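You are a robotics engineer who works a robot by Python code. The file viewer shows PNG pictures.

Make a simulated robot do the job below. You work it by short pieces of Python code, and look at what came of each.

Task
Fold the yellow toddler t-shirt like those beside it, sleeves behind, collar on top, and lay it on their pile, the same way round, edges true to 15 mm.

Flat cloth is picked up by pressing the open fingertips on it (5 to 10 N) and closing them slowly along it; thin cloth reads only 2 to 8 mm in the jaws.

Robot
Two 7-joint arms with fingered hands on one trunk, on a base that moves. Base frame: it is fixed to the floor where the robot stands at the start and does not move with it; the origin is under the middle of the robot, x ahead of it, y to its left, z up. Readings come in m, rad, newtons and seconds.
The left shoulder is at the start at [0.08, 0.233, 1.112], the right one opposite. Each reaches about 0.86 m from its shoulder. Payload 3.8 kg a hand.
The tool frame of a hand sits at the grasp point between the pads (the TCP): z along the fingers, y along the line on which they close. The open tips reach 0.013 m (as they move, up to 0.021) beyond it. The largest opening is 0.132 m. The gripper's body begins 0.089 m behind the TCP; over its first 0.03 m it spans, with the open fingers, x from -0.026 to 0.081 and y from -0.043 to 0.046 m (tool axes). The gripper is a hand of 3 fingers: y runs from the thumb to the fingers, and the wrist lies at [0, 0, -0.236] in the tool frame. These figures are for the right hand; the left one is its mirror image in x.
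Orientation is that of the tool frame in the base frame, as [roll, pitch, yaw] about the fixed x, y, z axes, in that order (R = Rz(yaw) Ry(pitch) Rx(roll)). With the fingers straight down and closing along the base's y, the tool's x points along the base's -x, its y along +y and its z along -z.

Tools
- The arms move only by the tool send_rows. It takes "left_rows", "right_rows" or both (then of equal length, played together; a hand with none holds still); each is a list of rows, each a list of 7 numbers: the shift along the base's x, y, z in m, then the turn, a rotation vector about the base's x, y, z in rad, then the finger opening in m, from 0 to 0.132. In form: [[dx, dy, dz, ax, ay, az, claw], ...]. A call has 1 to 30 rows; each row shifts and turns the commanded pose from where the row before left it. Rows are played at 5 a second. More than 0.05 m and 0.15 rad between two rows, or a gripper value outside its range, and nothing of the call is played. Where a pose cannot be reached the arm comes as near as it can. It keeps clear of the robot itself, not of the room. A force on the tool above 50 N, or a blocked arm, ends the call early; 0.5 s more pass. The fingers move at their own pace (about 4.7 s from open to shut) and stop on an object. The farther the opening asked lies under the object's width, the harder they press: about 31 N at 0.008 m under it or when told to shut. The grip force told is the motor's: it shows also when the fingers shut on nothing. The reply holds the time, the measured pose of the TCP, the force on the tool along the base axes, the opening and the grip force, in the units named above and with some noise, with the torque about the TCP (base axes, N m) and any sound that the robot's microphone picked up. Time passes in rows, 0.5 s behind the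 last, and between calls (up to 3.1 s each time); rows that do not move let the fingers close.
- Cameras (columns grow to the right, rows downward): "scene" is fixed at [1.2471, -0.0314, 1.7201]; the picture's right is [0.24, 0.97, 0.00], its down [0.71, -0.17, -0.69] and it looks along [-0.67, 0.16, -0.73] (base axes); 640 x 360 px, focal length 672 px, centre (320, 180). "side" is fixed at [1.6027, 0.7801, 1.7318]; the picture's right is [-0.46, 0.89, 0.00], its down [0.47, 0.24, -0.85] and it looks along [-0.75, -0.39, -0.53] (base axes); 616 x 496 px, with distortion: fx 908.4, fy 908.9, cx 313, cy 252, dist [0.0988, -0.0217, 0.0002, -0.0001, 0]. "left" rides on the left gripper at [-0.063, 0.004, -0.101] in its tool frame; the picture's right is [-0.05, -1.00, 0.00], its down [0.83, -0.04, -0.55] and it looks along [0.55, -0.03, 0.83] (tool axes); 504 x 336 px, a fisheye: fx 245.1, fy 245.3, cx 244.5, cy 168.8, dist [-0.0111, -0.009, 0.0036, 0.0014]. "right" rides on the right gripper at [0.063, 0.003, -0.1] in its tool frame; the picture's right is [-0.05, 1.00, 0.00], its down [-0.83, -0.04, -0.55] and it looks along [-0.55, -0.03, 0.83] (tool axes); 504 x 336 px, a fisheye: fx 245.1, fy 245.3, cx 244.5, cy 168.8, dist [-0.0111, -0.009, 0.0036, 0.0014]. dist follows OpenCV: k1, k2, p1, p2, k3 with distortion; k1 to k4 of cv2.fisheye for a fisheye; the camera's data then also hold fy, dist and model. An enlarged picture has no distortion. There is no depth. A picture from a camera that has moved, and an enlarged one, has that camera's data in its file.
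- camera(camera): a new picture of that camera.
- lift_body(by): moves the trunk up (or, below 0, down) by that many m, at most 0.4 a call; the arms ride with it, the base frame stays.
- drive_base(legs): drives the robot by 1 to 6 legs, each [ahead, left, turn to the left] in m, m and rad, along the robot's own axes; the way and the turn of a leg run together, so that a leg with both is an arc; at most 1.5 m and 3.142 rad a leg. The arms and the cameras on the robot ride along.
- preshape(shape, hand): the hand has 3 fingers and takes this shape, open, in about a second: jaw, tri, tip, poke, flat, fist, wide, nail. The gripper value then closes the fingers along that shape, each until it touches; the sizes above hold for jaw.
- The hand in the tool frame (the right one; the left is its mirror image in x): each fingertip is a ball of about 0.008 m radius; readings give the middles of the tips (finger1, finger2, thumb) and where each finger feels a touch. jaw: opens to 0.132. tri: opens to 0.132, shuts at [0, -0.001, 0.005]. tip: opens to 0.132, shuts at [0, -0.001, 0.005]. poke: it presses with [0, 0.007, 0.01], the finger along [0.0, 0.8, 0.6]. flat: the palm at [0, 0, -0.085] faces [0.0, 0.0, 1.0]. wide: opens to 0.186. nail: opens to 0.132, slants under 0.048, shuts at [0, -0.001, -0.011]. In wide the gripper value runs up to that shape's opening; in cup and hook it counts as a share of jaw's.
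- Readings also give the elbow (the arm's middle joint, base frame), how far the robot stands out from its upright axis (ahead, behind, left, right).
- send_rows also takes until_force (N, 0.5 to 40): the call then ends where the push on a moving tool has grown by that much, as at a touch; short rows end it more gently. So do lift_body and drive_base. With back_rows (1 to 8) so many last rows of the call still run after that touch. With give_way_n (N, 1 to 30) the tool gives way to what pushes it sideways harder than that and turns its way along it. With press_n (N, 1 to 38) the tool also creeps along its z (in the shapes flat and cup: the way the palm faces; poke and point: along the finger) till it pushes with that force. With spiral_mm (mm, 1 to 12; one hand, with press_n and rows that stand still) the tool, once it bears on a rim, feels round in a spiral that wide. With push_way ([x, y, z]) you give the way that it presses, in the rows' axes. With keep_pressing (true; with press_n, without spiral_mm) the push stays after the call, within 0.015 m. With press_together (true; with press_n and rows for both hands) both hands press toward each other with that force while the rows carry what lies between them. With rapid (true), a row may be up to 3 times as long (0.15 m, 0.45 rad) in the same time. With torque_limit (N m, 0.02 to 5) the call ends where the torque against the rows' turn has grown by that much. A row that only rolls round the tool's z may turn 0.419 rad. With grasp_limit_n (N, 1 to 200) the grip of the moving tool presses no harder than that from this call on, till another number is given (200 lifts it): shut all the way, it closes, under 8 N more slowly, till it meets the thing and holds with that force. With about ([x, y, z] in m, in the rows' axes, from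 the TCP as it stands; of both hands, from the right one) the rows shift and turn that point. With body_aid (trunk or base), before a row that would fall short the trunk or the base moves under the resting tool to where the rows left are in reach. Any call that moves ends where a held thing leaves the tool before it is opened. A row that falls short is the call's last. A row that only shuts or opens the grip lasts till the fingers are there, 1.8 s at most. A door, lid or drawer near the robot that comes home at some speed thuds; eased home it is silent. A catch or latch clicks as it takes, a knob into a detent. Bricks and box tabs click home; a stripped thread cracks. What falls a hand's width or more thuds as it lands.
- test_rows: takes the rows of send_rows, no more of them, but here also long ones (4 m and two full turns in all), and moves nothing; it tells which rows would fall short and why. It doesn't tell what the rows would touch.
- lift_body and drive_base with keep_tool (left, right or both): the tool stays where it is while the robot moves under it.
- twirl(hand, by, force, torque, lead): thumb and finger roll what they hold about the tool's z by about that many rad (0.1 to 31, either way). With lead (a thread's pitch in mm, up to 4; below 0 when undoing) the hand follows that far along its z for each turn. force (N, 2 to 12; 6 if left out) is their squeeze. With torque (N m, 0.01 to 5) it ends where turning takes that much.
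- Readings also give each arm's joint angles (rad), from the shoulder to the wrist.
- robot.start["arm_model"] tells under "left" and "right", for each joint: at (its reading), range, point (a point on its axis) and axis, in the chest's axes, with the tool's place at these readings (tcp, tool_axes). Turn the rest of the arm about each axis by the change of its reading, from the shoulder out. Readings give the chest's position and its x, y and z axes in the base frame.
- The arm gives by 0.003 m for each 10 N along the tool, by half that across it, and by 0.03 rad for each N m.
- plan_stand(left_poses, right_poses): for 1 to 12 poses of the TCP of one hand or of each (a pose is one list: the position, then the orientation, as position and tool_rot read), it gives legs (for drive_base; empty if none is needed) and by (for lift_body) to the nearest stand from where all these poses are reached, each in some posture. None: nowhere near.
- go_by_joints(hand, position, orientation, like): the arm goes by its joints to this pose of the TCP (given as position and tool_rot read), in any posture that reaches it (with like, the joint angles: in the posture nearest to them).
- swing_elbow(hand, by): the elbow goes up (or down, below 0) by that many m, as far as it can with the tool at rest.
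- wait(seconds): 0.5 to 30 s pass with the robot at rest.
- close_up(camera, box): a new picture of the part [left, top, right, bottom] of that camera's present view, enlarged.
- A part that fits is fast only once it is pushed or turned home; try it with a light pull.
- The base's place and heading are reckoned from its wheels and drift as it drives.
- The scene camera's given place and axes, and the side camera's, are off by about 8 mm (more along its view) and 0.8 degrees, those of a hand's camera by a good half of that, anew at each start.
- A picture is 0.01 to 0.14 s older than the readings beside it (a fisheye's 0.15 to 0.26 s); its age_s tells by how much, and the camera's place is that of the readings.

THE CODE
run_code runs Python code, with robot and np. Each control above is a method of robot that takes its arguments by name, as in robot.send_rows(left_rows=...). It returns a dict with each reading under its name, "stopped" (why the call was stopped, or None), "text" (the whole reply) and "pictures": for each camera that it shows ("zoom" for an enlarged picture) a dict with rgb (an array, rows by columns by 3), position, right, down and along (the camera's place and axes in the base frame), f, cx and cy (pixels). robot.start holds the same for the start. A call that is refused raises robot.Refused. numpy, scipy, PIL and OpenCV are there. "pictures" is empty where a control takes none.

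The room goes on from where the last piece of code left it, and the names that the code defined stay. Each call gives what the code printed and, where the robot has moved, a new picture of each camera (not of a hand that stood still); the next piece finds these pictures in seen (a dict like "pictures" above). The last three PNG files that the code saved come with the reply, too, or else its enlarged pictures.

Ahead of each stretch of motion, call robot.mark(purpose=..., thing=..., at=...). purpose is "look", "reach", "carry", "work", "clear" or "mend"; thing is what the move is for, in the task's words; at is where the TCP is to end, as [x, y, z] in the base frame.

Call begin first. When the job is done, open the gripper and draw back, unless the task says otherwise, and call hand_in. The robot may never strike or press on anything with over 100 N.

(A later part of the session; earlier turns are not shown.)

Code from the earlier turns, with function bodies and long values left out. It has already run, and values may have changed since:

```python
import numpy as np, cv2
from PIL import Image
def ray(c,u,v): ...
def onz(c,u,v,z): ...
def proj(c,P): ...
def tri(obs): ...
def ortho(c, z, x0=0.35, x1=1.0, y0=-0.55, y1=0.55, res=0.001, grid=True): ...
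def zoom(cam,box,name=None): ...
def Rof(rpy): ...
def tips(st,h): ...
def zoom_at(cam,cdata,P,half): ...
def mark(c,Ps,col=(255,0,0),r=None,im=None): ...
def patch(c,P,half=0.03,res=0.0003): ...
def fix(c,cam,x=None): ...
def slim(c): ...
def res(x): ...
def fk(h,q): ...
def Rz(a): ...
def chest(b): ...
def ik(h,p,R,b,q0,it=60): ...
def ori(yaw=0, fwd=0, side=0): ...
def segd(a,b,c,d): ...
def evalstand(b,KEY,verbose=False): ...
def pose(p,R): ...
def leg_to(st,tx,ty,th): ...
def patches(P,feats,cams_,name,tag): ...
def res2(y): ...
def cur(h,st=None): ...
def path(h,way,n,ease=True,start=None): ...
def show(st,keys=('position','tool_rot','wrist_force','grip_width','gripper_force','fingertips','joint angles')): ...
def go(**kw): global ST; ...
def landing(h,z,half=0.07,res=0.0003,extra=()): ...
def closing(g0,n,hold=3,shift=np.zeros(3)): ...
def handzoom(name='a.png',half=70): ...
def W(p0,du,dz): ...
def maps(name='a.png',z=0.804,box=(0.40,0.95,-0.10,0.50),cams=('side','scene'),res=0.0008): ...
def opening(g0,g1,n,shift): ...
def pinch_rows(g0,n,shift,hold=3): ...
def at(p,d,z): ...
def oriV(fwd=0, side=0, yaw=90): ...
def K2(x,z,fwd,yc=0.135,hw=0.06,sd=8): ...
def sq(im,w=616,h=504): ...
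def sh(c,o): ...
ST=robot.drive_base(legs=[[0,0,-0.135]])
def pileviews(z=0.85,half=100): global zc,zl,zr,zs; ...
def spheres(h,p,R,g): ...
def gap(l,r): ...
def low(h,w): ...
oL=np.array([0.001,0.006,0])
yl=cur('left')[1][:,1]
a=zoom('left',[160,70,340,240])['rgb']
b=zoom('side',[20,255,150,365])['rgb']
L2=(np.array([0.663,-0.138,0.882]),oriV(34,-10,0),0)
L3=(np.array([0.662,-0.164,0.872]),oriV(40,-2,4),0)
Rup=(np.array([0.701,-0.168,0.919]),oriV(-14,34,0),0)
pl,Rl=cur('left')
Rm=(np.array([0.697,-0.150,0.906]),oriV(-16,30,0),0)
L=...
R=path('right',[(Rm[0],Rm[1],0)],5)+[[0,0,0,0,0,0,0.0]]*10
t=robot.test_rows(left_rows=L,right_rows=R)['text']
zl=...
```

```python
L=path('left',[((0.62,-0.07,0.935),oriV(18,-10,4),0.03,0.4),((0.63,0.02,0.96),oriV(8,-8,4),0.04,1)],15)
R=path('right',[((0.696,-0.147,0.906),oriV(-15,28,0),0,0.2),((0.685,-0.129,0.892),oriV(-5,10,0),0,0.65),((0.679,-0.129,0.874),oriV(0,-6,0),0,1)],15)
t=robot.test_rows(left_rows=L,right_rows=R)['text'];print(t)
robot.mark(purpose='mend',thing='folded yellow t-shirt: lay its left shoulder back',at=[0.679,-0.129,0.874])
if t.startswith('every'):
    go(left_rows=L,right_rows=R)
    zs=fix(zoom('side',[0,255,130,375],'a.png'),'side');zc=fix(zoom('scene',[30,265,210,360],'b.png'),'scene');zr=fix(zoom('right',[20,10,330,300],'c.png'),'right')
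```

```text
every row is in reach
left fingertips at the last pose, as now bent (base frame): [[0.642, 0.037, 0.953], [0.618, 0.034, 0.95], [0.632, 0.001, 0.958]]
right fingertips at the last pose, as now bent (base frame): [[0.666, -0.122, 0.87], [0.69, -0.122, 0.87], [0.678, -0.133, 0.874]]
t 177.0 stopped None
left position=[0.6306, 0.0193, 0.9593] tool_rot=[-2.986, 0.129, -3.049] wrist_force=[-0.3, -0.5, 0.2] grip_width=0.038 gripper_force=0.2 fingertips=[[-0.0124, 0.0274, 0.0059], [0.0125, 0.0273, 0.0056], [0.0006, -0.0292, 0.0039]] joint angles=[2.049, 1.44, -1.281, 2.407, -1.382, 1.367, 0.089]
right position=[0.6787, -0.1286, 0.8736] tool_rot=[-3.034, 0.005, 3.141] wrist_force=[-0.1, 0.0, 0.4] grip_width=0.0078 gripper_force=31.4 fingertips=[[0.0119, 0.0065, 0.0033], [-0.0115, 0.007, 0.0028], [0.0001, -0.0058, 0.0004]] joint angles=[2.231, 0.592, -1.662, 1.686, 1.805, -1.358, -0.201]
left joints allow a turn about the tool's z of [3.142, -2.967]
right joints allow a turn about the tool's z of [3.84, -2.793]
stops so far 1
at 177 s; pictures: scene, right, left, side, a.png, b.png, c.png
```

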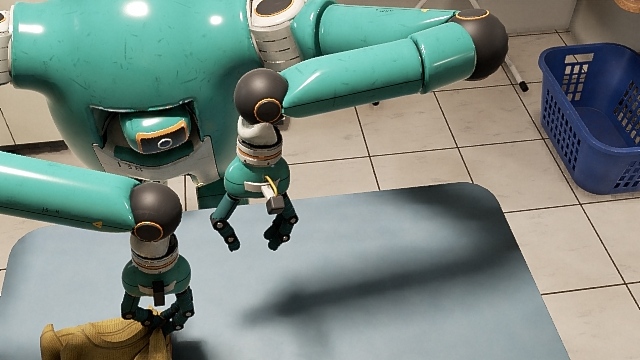

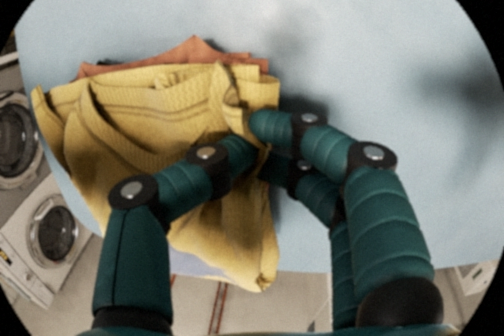

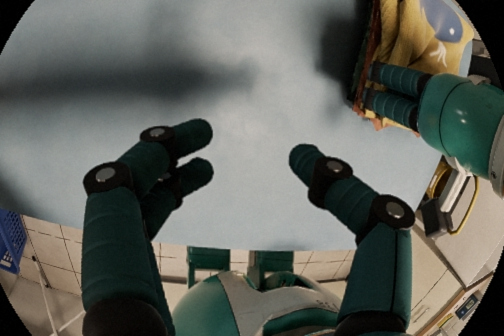

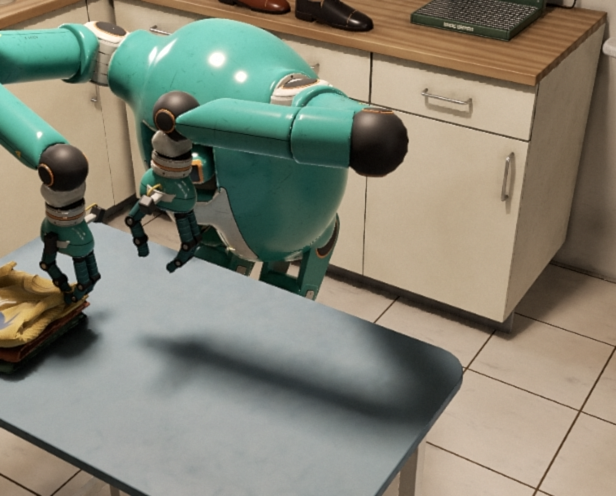

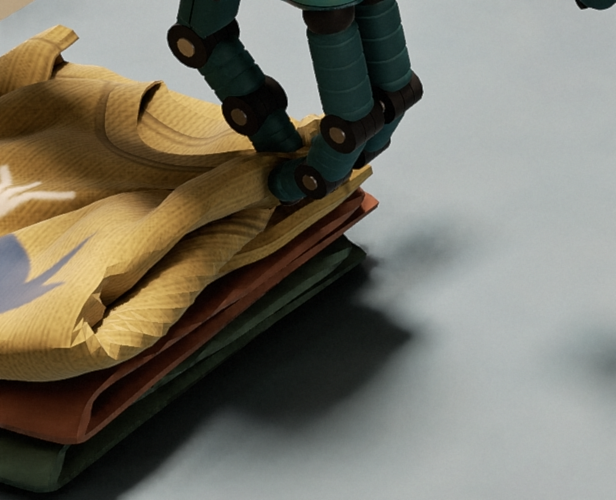

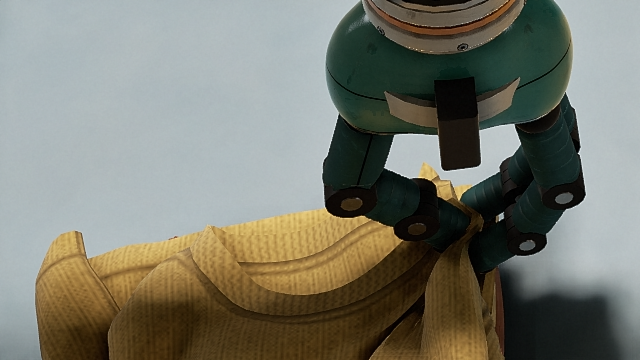

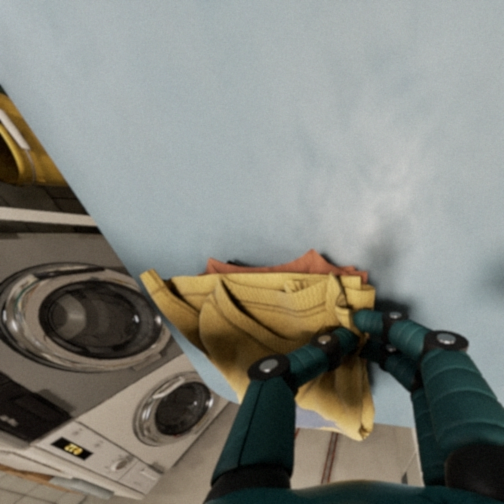

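```python
R=path('right',[((0.679,-0.129,0.876),oriV(0,-6,0),0.022,0.25),((0.678,-0.132,0.905),oriV(0,-4,0),0.035,0.5),((0.69,-0.205,0.985),oriV(0,0,0),0.09,1)],18)
robot.mark(purpose='clear',thing='folded yellow t-shirt',at=[0.69,-0.205,0.985])
go(right_rows=R)
def pv(z=0.86):
    global zs,zc,zr,zl
    zs=fix(zoom('side',[0,250,130,385]),'side');zc=fix(zoom('scene',[25,280,200,360]),'scene')
    P=np.array([0.72,-0.205,0.85]);out=[]
    for h in('left','right'):
        c=fix(robot.camera(camera=h)['pictures'][h],h);out.append(fix(zoom_at(h,c,P,95),h))
    zl,zr=out
    Image.fromarray(np.vstack([np.hstack([sq(zs['rgb'],640),sq(zc['rgb'],640)]),np.hstack([sq(zl['rgb'],640),sq(zr['rgb'],640)])])).save('a.png')
    Image.fromarray(np.hstack([ortho(c,z,0.59,0.87,-0.34,-0.08,0.0005) for c in(zr,zc)])).save('b.png')
pv()
```

```text
t 181.6 stopped None
left position=[0.6307, 0.0192, 0.9592] tool_rot=[-2.986, 0.129, -3.049] wrist_force=[-0.3, -0.3, 0.2] grip_width=0.038 gripper_force=0.0 fingertips=[[-0.0124, 0.0274, 0.0059], [0.0125, 0.0273, 0.0056], [0.0006, -0.0292, 0.0039]] joint angles=[2.044, 1.438, -1.286, 2.407, -1.389, 1.363, 0.091]
right position=[0.6896, -0.2052, 0.9854] tool_rot=[-3.136, -0.005, -3.14] wrist_force=[0.1, 0.0, 0.1] grip_width=0.0887 gripper_force=0.0 fingertips=[[0.0122, 0.0518, 0.0065], [-0.0116, 0.0528, 0.0065], [-0.0001, -0.0536, 0.003]] joint angles=[2.295, 0.918, -1.529, 1.754, 1.955, -1.487, -0.414]
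right joints allow a turn about the tool's z of [3.84, -2.618]
stops so far 1
at 182 s; pictures: scene, right, side, a.png, b.png
```

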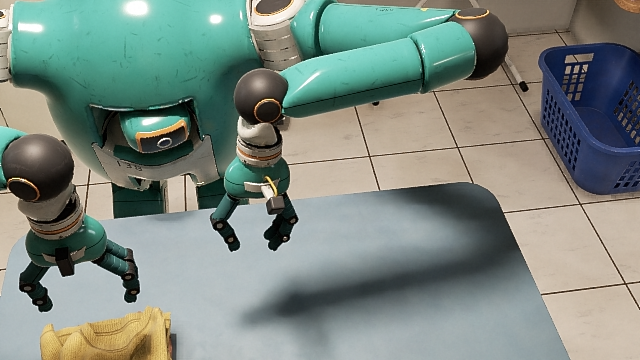

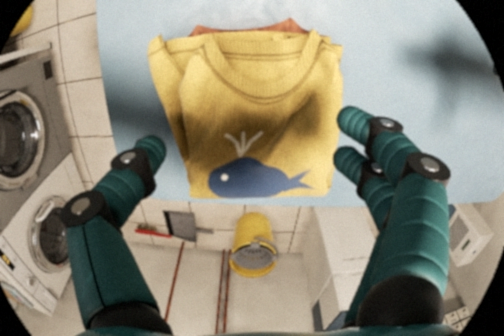

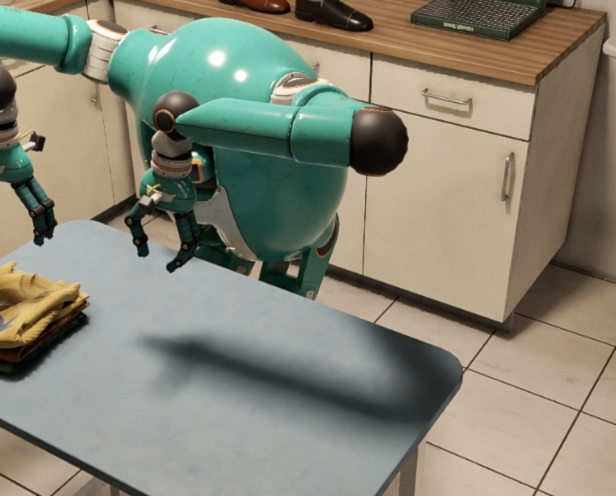

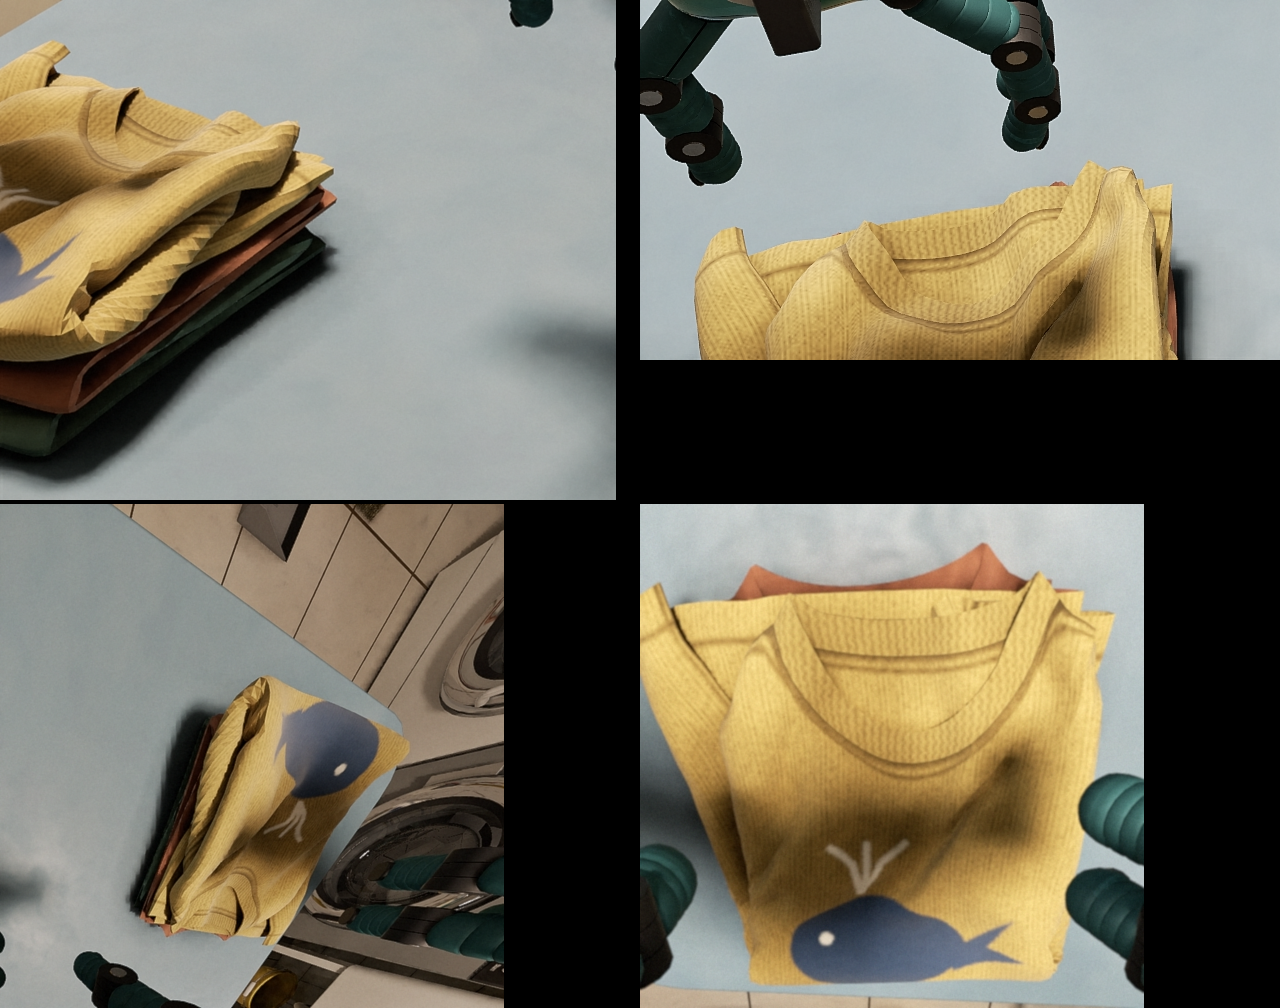

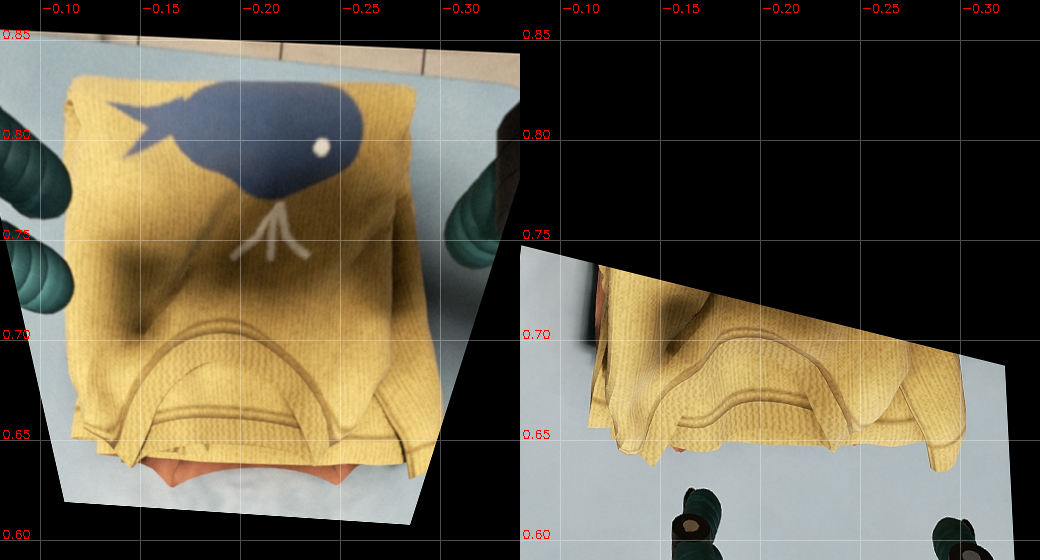

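```python
def rs(c,o):return sh(c,np.array(o,float))
print('pile tips right-cam',onz(zr,345,39,0.8354),onz(zr,114,61,0.8323))
oRc=np.array([0.6263,-0.161,0.8354])-onz(zr,345,39,0.8354);print(oRc)
r2=rs(zr,oRc)
print('roll tip',tri([(zs,70,46),(zc,101,228),(r2,21,80)]))
print('neck L',tri([(zc,449,161),(r2,399,68)]),'neck R',tri([(zs,135,88),(zc,224,222),(r2,150,90)]))
print('hem L',tri([(zs,333,168),(zc,532,184),(r2,474,109)]))
print('shoulder L',tri([(zs,296,123),(zc,487,168),(r2,421,100)]))
print('eye',tri([(rs(zl,oL),341,266),(r2,186,434)]),'tail',tri([(zs,76,232),(r2,374,418)]),tri([(zs,47,284),(r2,380,458)]))
print('spout',tri([(zs,58,203),(r2,268,339)]))
print('neckline',tri([(zc,326,330),(r2,262,274)]))
for z in(0.845,0.855):print('roll outer',onz(zc,55,280,z),onz(zc,60,345,z))
zz=fix(zoom('right',[135,20,225,205],'a.png'),'right');zz2=fix(zoom('left',[395,0,504,130],'b.png'),'left')
```

```text
pile tips right-cam [ 0.6261 -0.1613  0.8354] [ 0.6272 -0.2541  0.8323]
[0.0002 0.0003 0.    ]
roll tip (array([ 0.6316, -0.2862,  0.8559]), [0.0007, 0.0009, 0.0008])
neck L (array([ 0.6369, -0.1456,  0.8604]), [0.0006, 0.0006]) neck R (array([ 0.6388, -0.239 ,  0.8514]), [0.0016, 0.0003, 0.0015])
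hem L (array([ 0.6522, -0.1137,  0.8536]), [0.0004, 0.0005, 0.0007])
shoulder L (array([ 0.6475, -0.1347,  0.8664]), [0.0023, 0.0044, 0.0028])
eye (array([ 0.7912, -0.2394,  0.8646]), [0.0015, 0.0015]) tail (array([ 0.7739, -0.1477,  0.8856]), [0.001, 0.001]) (array([ 0.8024, -0.1403,  0.8797]), [0.0003, 0.0003])
spout (array([ 0.74  , -0.1947,  0.8638]), [0.0003, 0.0003])
neckline (array([ 0.7082, -0.1973,  0.8656]), [0.0004, 0.0004])
roll outer [ 0.6454 -0.3074  0.845 ] [ 0.6764 -0.3044  0.845 ]
roll outer [ 0.6524 -0.3043  0.855 ] [ 0.683  -0.3013  0.855 ]
at 182 s; pictures: a.png, b.png
```

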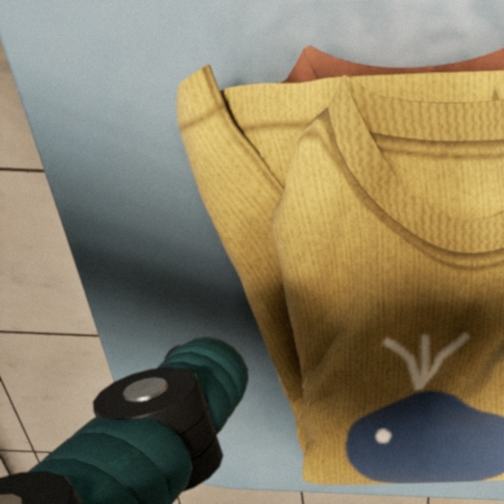

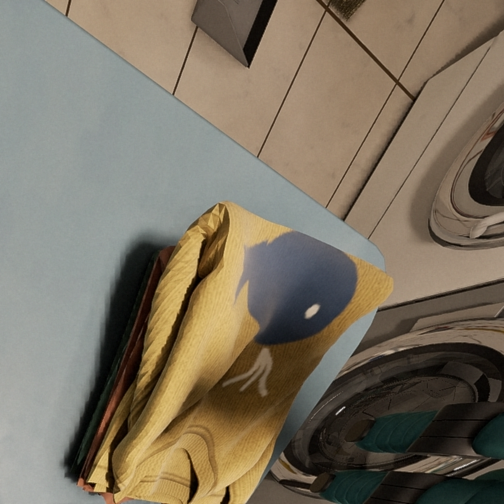

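```python
Rt=oriV(0,30,0);th=np.array([0,-0.0435,0.004]);oR=np.array([0.,-0.001,0])
def tcp_for(thumb,R=Rt):return np.array(thumb)-R@th-oR
R1=path('right',[(tcp_for([0.667,-0.325,0.90]),oriV(0,24,0),0.07,0.65),(tcp_for([0.660,-0.326,0.851]),Rt,0.07,1)],16)
t=robot.test_rows(right_rows=R1)['text'];print(t)
robot.mark(purpose='mend',thing='folded yellow t-shirt: true up its right hem corner',at=[float(v) for v in tcp_for([0.66,-0.284,0.858])])
if t.startswith('every'):
    go(right_rows=R1);print(tips(ST,'right'))
    zc=fix(zoom('scene',[0,285,130,358],'a.png'),'scene');zoom('right',[80,60,260,230],'b.png')
```

```text
every row is in reach
right fingertips at the last pose, as now bent (base frame): [[0.648, -0.241, 0.896], [0.672, -0.24, 0.897], [0.66, -0.334, 0.845]]
t 185.1 stopped None
left position=[0.6307, 0.0192, 0.9592] tool_rot=[-2.986, 0.129, -3.049] wrist_force=[-0.4, -0.2, 0.3] grip_width=0.038 gripper_force=0.1 fingertips=[[-0.0124, 0.0274, 0.0059], [0.0125, 0.0273, 0.0056], [0.0006, -0.0292, 0.0039]] joint angles=[2.049, 1.44, -1.283, 2.407, -1.384, 1.367, 0.091]
right position=[0.6602, -0.2888, 0.875] tool_rot=[2.613, 0.0, 3.141] wrist_force=[0.1, 0.3, 0.4] grip_width=0.0693 gripper_force=0.1 fingertips=[[0.0119, 0.043, 0.006], [-0.0123, 0.0427, 0.0053], [0.0004, -0.0441, 0.0037]] joint angles=[1.827, 1.407, -1.491, 1.991, 2.061, -0.949, -0.902]
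right joints allow a turn about the tool's z of [4.538, -2.094]
stops so far 1
[[ 0.6483 -0.2486  0.8915]
 [ 0.6725 -0.2493  0.892 ]
 [ 0.6598 -0.325   0.8496]]
at 185 s; pictures: scene, right, side, a.png, b.png
```

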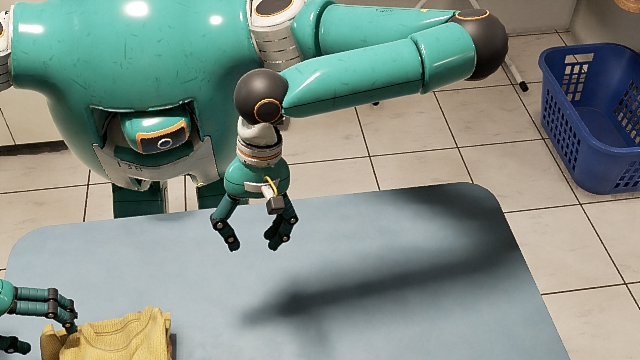

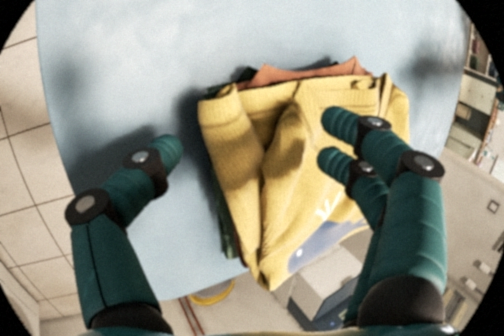

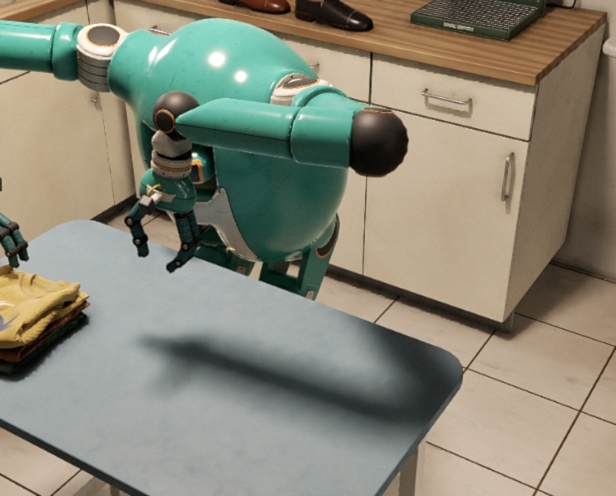

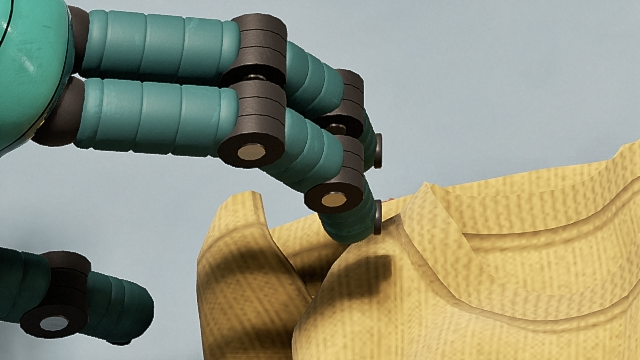

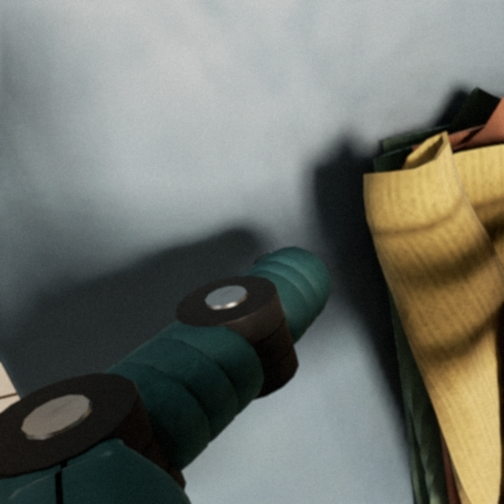

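```python
R=path('right',[(tcp_for([0.659,-0.298,0.850]),Rt,0.07,0.6),(tcp_for([0.659,-0.281,0.857]),Rt,0.07,1)],12)
go(right_rows=R)
a=zoom('scene',[0,285,130,358])['rgb'];b=zoom('right',[100,50,300,240])['rgb'];Image.fromarray(np.hstack([sq(a,640),sq(b,504)])).save('a.png')
```

```text
t 187.9 stopped None
left position=[0.6307, 0.0192, 0.9592] tool_rot=[-2.986, 0.129, -3.049] wrist_force=[-0.5, -0.3, 0.4] grip_width=0.038 gripper_force=0.0 fingertips=[[-0.0124, 0.0274, 0.0059], [0.0125, 0.0273, 0.0056], [0.0006, -0.0292, 0.0039]] joint angles=[2.049, 1.44, -1.283, 2.407, -1.384, 1.367, 0.091]
right position=[0.659, -0.2447, 0.8828] tool_rot=[2.613, 0.0, 3.141] wrist_force=[-0.1, 0.2, 0.2] grip_width=0.0696 gripper_force=0.1 fingertips=[[0.0119, 0.043, 0.006], [-0.0123, 0.0427, 0.0053], [0.0004, -0.0441, 0.0037]] joint angles=[1.866, 1.316, -1.48, 2.025, 1.997, -0.927, -0.744]
right joints allow a turn about the tool's z of [4.363, -2.269]
stops so far 1
at 188 s; pictures: scene, right, side, a.png
```

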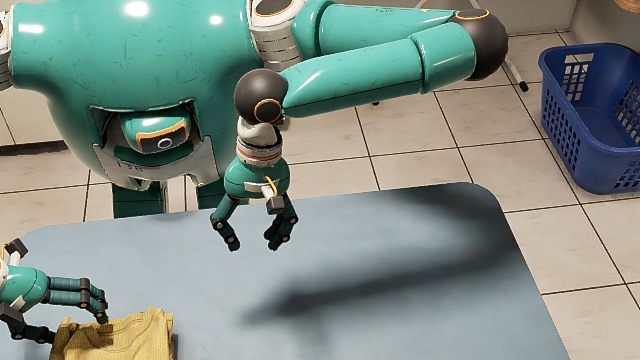

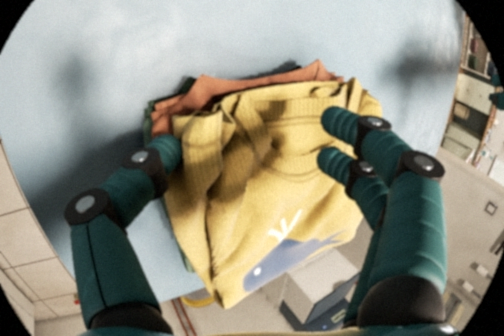

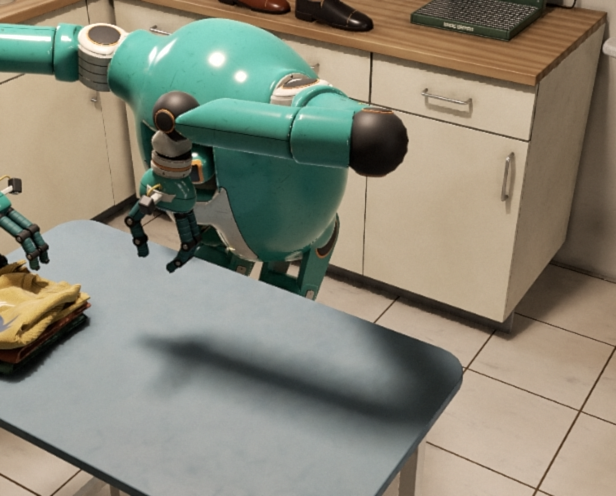

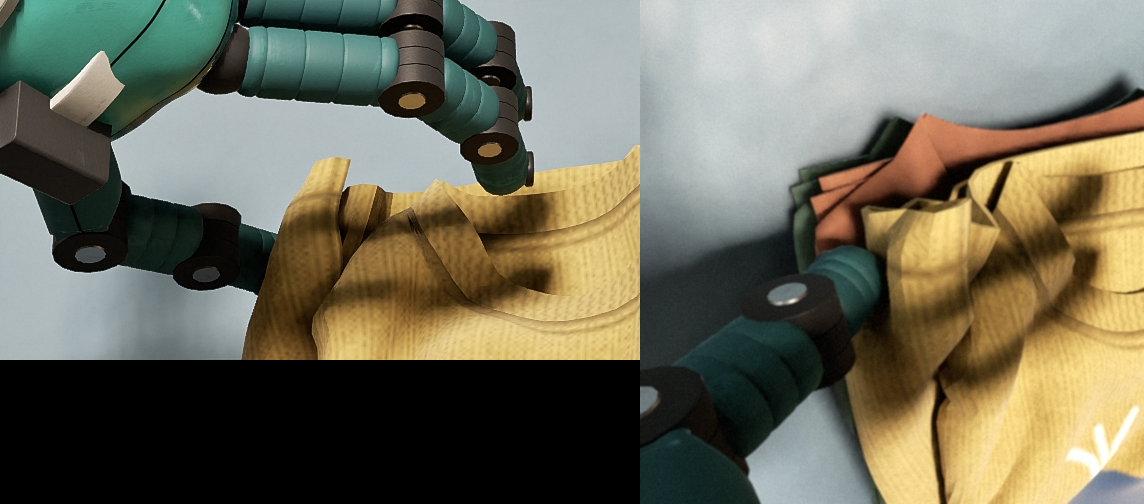

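```python
R=path('right',[(tcp_for([0.659,-0.312,0.866]),Rt,0.07,0.3),((0.675,-0.262,0.945),oriV(0,15,0),0.085,0.65),((0.69,-0.225,0.985),oriV(0,0,0),0.10,1)],16)
robot.mark(purpose='clear',thing='folded yellow t-shirt',at=[0.69,-0.225,0.985])
go(right_rows=R);pv()
```

```text
t 191.4 stopped None
left position=[0.6306, 0.0193, 0.9592] tool_rot=[-2.986, 0.129, -3.049] wrist_force=[-0.6, -0.2, 0.3] grip_width=0.038 gripper_force=0.0 fingertips=[[-0.0124, 0.0274, 0.0059], [0.0125, 0.0273, 0.0056], [0.0006, -0.0292, 0.0039]] joint angles=[2.046, 1.438, -1.285, 2.407, -1.388, 1.365, 0.091]
right position=[0.6898, -0.2244, 0.9851] tool_rot=[-3.136, 0.003, -3.14] wrist_force=[-0.1, -0.1, 0.2] grip_width=0.0992 gripper_force=0.1 fingertips=[[0.0119, 0.0566, 0.0058], [-0.0119, 0.0578, 0.0063], [-0.0002, -0.06, 0.0034]] joint angles=[2.29, 0.972, -1.531, 1.785, 1.944, -1.487, -0.436]
right joints allow a turn about the tool's z of [3.84, -2.618]
stops so far 1
at 191 s; pictures: scene, right, side, a.png, b.png
```

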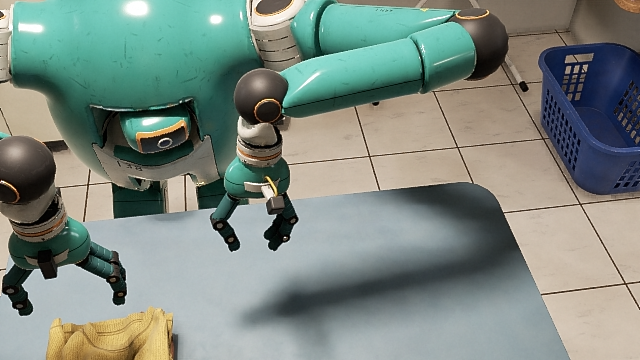

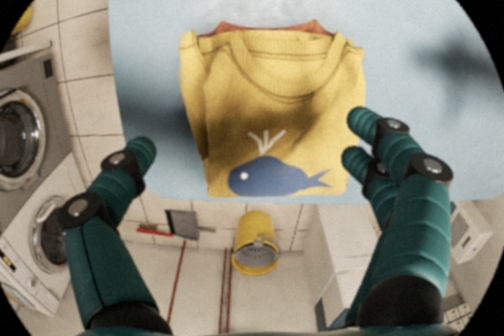

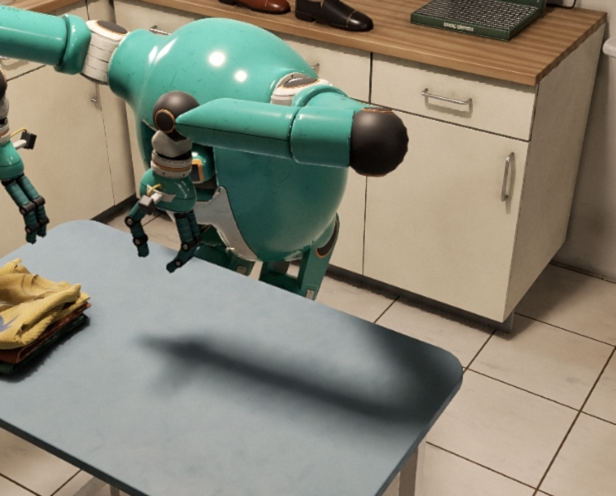

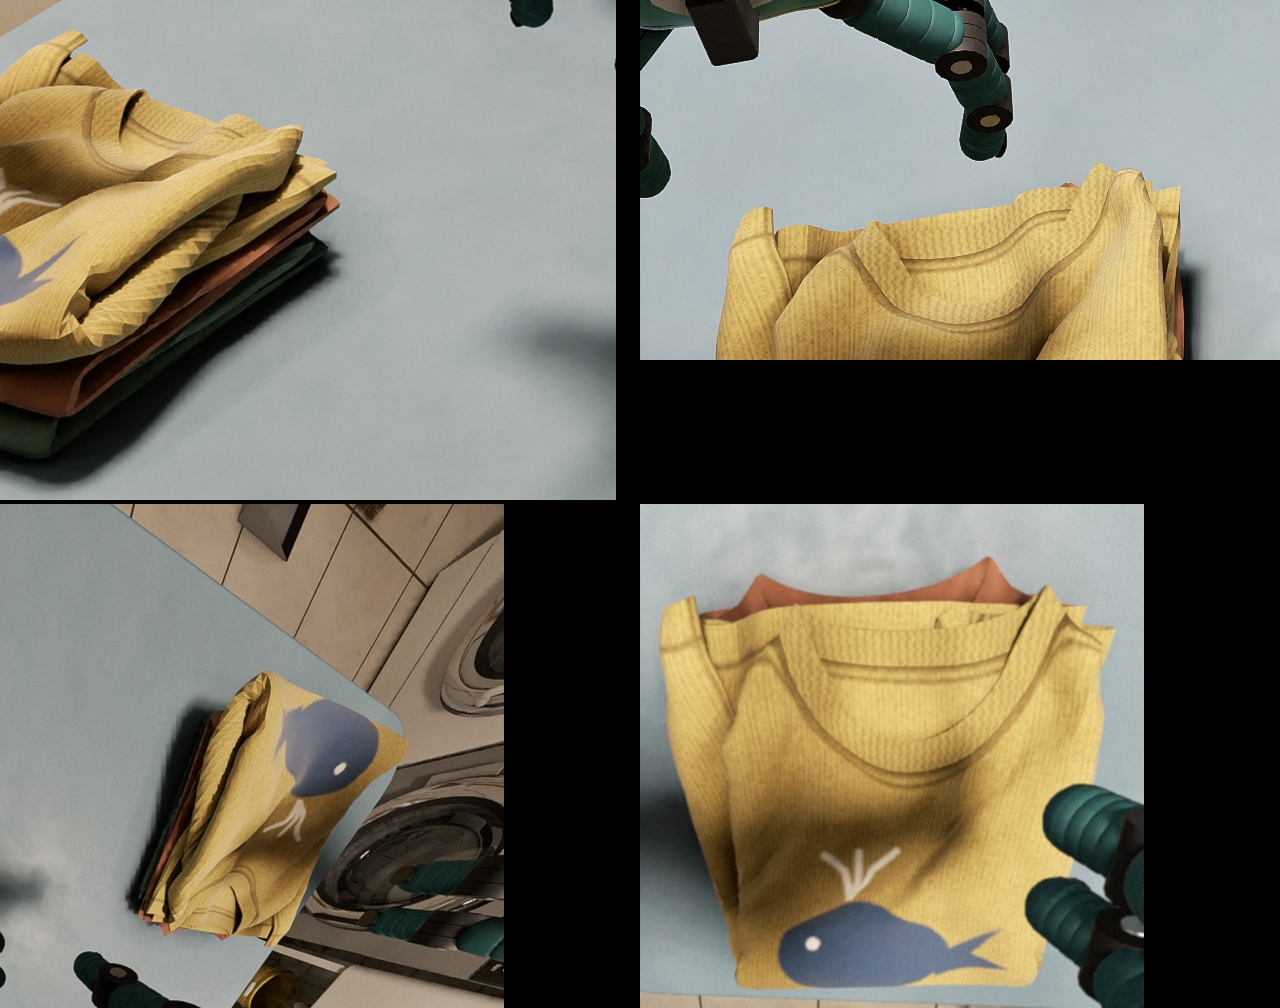

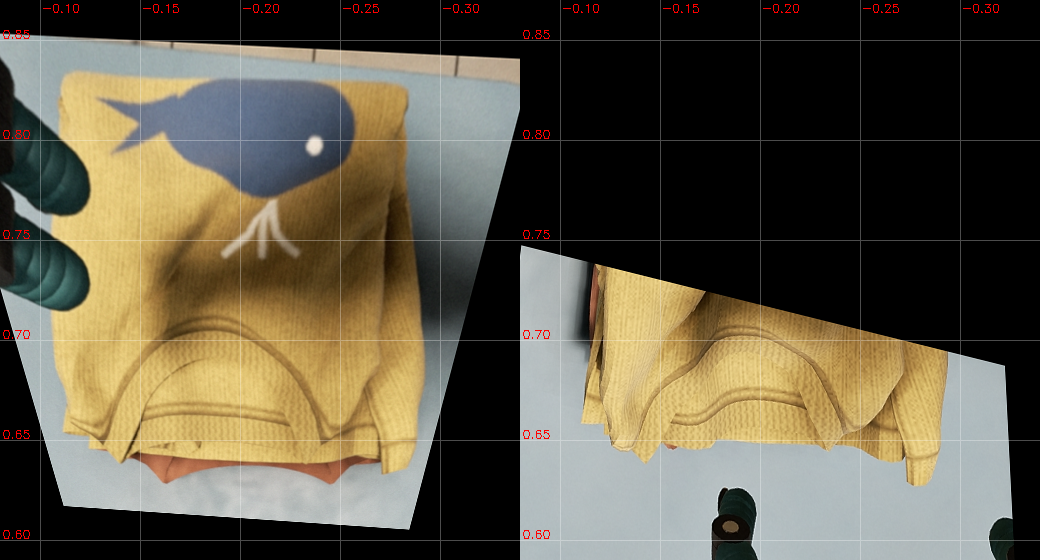

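```python
za=fix(zoom('side',[0,275,103,378],'a.png'),'side');zb=fix(zoom('left',[385,20,495,145],'b.png'),'left')
o=np.array([0.6263,-0.161,0.8354])-onz(zr,349,52,0.8354);print('pile tip now',onz(zr,349,52,0.8354),onz(zr,119,70,0.8323))
l2=rs(zl,oL)
print('tail',tri([(zs,79,234),(zr,360,426)]),tri([(zs,50,286),(zr,366,465)]))
print('far-left top',tri([(zs,66,333),(l2,265,170)]))
print('far-left orange',tri([(zs,72,415),(l2,214,207)]))
print('shoulder',tri([(zs,297,127),(zc,490,171),(zr,425,112)]),'roll',tri([(zs,84,33),(zc,132,208),(zr,53,92)]))
```

```text
pile tip now [ 0.6279 -0.1559  0.8354] [ 0.6277 -0.2486  0.8323]
tail (array([ 0.7751, -0.1456,  0.8861]), [0.0004, 0.0004]) (array([ 0.8038, -0.1371,  0.8808]), [0.0003, 0.0003])
far-left top (array([ 0.8165, -0.1205,  0.8716]), [0.001, 0.001])
far-left orange (array([ 0.8186, -0.125 ,  0.8277]), [0.0009, 0.0009])
shoulder (array([ 0.6493, -0.1324,  0.8664]), [0.0022, 0.0032, 0.0018]) roll (array([ 0.6342, -0.2708,  0.8691]), [0.0013, 0.001, 0.0018])
at 191 s; pictures: a.png, b.png
```

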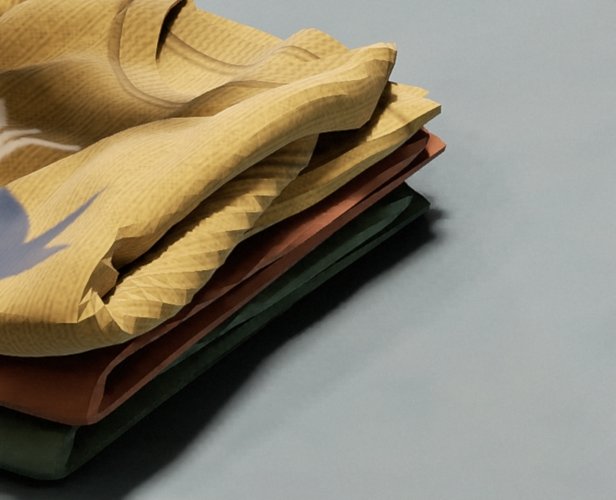

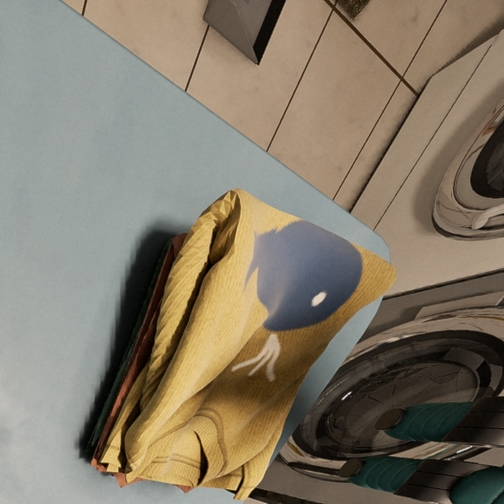

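```python
R=path('right',[((0.66,-0.31,1.0),oriV(0,8,0),0.11)],18)
L=path('left',[((0.71,-0.08,0.95),oriV(3,-4,50),0.04,0.55),((0.757,-0.146,0.903),oriV(0,0,88),0.04,1)],18)
t=robot.test_rows(left_rows=L,right_rows=R)['text'];print(t)
robot.mark(purpose='work',thing='folded yellow t-shirt: press its puffed side flat',at=[0.757,-0.15,0.868])
if t.startswith('every'):
    go(left_rows=L,right_rows=R)
    go(left_rows=[[0,-0.0005,-0.005,0,0,0,0.04]]*9,until_force=4)
    zoom('side',[0,265,115,380],'a.png');zoom('left',[120,50,380,280],'b.png')
```

```text
every row is in reach
left fingertips at the last pose, as now bent (base frame): [[0.73, -0.133, 0.898], [0.729, -0.157, 0.898], [0.786, -0.147, 0.899]]
right fingertips at the last pose, as now bent (base frame): [[0.648, -0.253, 1.002], [0.672, -0.253, 1.002], [0.66, -0.368, 0.988]]
t 195.4 stopped None
left position=[0.7571, -0.1463, 0.9032] tool_rot=[-3.141, -0.005, -1.606] wrist_force=[-0.4, -0.4, 0.5] grip_width=0.038 gripper_force=0.0 fingertips=[[-0.0124, 0.0274, 0.0059], [0.0125, 0.0273, 0.0056], [0.0006, -0.0292, 0.0039]] joint angles=[2.107, 0.698, -1.489, 1.473, -1.365, 1.452, 1.307]
right position=[0.6604, -0.3107, 0.9998] tool_rot=[2.998, -0.004, -3.14] wrist_force=[0.0, 0.0, 0.4] grip_width=0.1096 gripper_force=0.1 fingertips=[[0.0116, 0.0635, 0.0057], [-0.0113, 0.0621, 0.0059], [-0.0001, -0.0636, 0.0043]] joint angles=[2.224, 1.328, -1.478, 1.943, 2.025, -1.45, -0.625]
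left joints allow a turn about the tool's z of [4.189, -1.745]
right joints allow a turn about the tool's z of [4.014, -2.443]
stops so far 1
t 197.8 stopped stopped in row 9 (left hand): the force on the tool changed by as much as was asked; the commanded pose now lies on the row's line, as far along as the tool got
left position=[0.7566, -0.1503, 0.8668] tool_rot=[-3.141, -0.005, -1.608] wrist_force=[-0.3, 0.2, 3.2] grip_width=0.0412 gripper_force=0.0 fingertips=[[-0.0117, 0.0277, 0.0049], [0.012, 0.0283, 0.0049], [0.0006, -0.0292, 0.0039]] joint angles=[2.066, 0.668, -1.534, 1.466, -1.396, 1.384, 1.314]
right position=[0.6602, -0.3106, 1.0003] tool_rot=[3.0, -0.002, 3.141] wrist_force=[0.0, 0.3, 0.2] grip_width=0.1096 gripper_force=0.0 fingertips=[[0.0116, 0.0635, 0.0057], [-0.0113, 0.0621, 0.0059], [-0.0001, -0.0636, 0.0043]] joint angles=[2.225, 1.328, -1.477, 1.943, 2.025, -1.452, -0.625]
left joints allow a turn about the tool's z of [4.189, -1.745]
stops so far 1
stopped in row 9 (left hand) the force on the tool changed by as much as was asked; the commanded pose now lies on the row's line, as far along as the tool got
at 198 s; pictures: scene, right, left, side, a.png, b.png
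```

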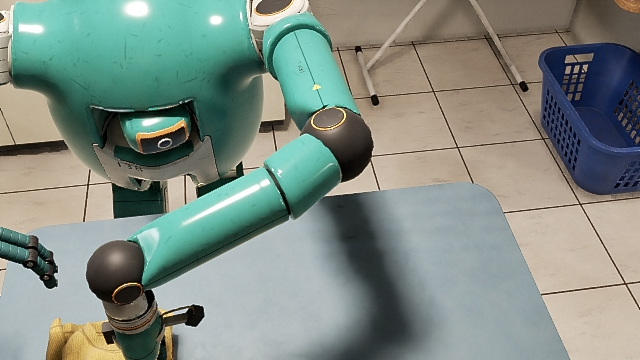

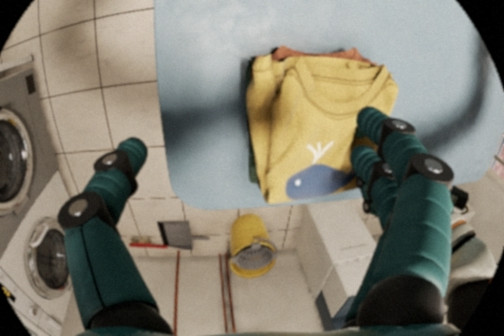

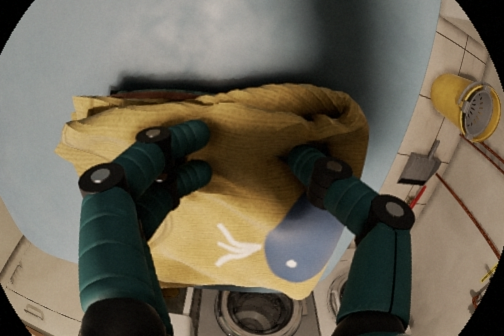

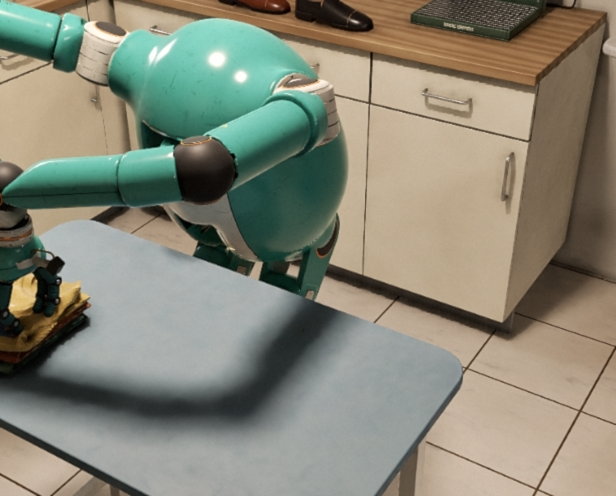

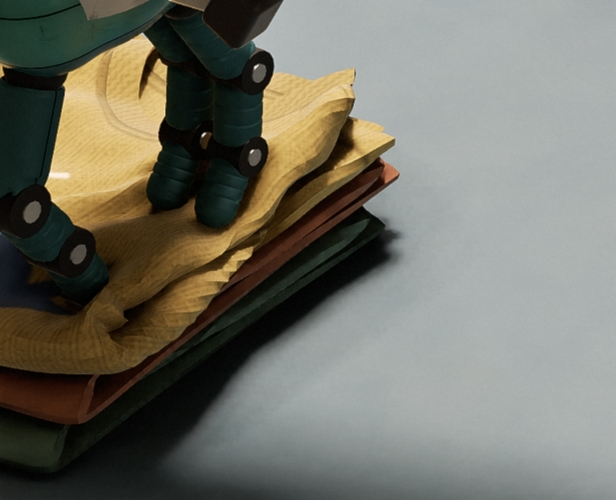

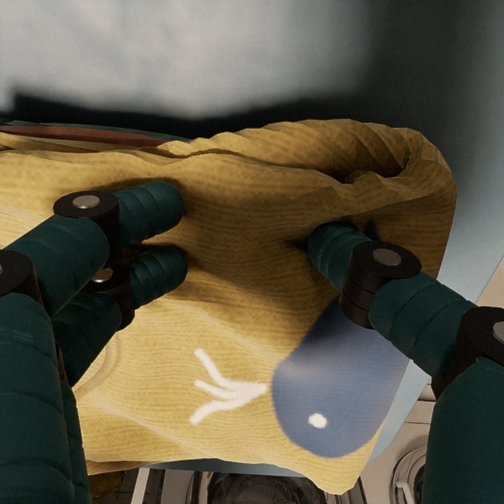

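```python
p,R=cur('left')
print(p, R)
import inspect
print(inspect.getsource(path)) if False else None
robot.mark(purpose='clear',thing='yellow t-shirt on the pile',at=[0.70,-0.075,0.98])
rows=path('left',[(p+np.array([0,0,0.035]),R,0.04),(np.array([0.73,-0.115,0.95]),R,0.07),(np.array([0.70,-0.075,0.98]),R,0.09)],9)
print(np.round(rows,3))
r=go(left_rows=rows)
pv()
```

```text
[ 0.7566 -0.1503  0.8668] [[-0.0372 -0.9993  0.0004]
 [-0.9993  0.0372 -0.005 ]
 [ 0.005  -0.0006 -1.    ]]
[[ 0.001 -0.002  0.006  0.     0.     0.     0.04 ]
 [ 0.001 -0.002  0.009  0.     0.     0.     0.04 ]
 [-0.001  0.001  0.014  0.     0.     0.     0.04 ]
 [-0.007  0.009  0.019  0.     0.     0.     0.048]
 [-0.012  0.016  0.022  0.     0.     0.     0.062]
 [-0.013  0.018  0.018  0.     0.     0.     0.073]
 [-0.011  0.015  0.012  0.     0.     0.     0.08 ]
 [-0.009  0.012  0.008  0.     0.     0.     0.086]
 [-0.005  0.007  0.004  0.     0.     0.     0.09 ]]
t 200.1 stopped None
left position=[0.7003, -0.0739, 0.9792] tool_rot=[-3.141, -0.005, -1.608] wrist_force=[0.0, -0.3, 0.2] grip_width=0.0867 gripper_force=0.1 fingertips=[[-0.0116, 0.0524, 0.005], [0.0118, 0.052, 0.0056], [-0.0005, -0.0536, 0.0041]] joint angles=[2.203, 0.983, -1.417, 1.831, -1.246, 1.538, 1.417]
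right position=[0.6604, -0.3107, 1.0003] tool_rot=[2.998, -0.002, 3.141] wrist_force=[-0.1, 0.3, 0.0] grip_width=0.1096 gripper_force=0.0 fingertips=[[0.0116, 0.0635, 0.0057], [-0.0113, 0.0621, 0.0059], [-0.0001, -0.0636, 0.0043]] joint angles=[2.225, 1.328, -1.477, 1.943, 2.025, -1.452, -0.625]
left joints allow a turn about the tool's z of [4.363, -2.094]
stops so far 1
at 200 s; pictures: scene, left, side, a.png, b.png
```

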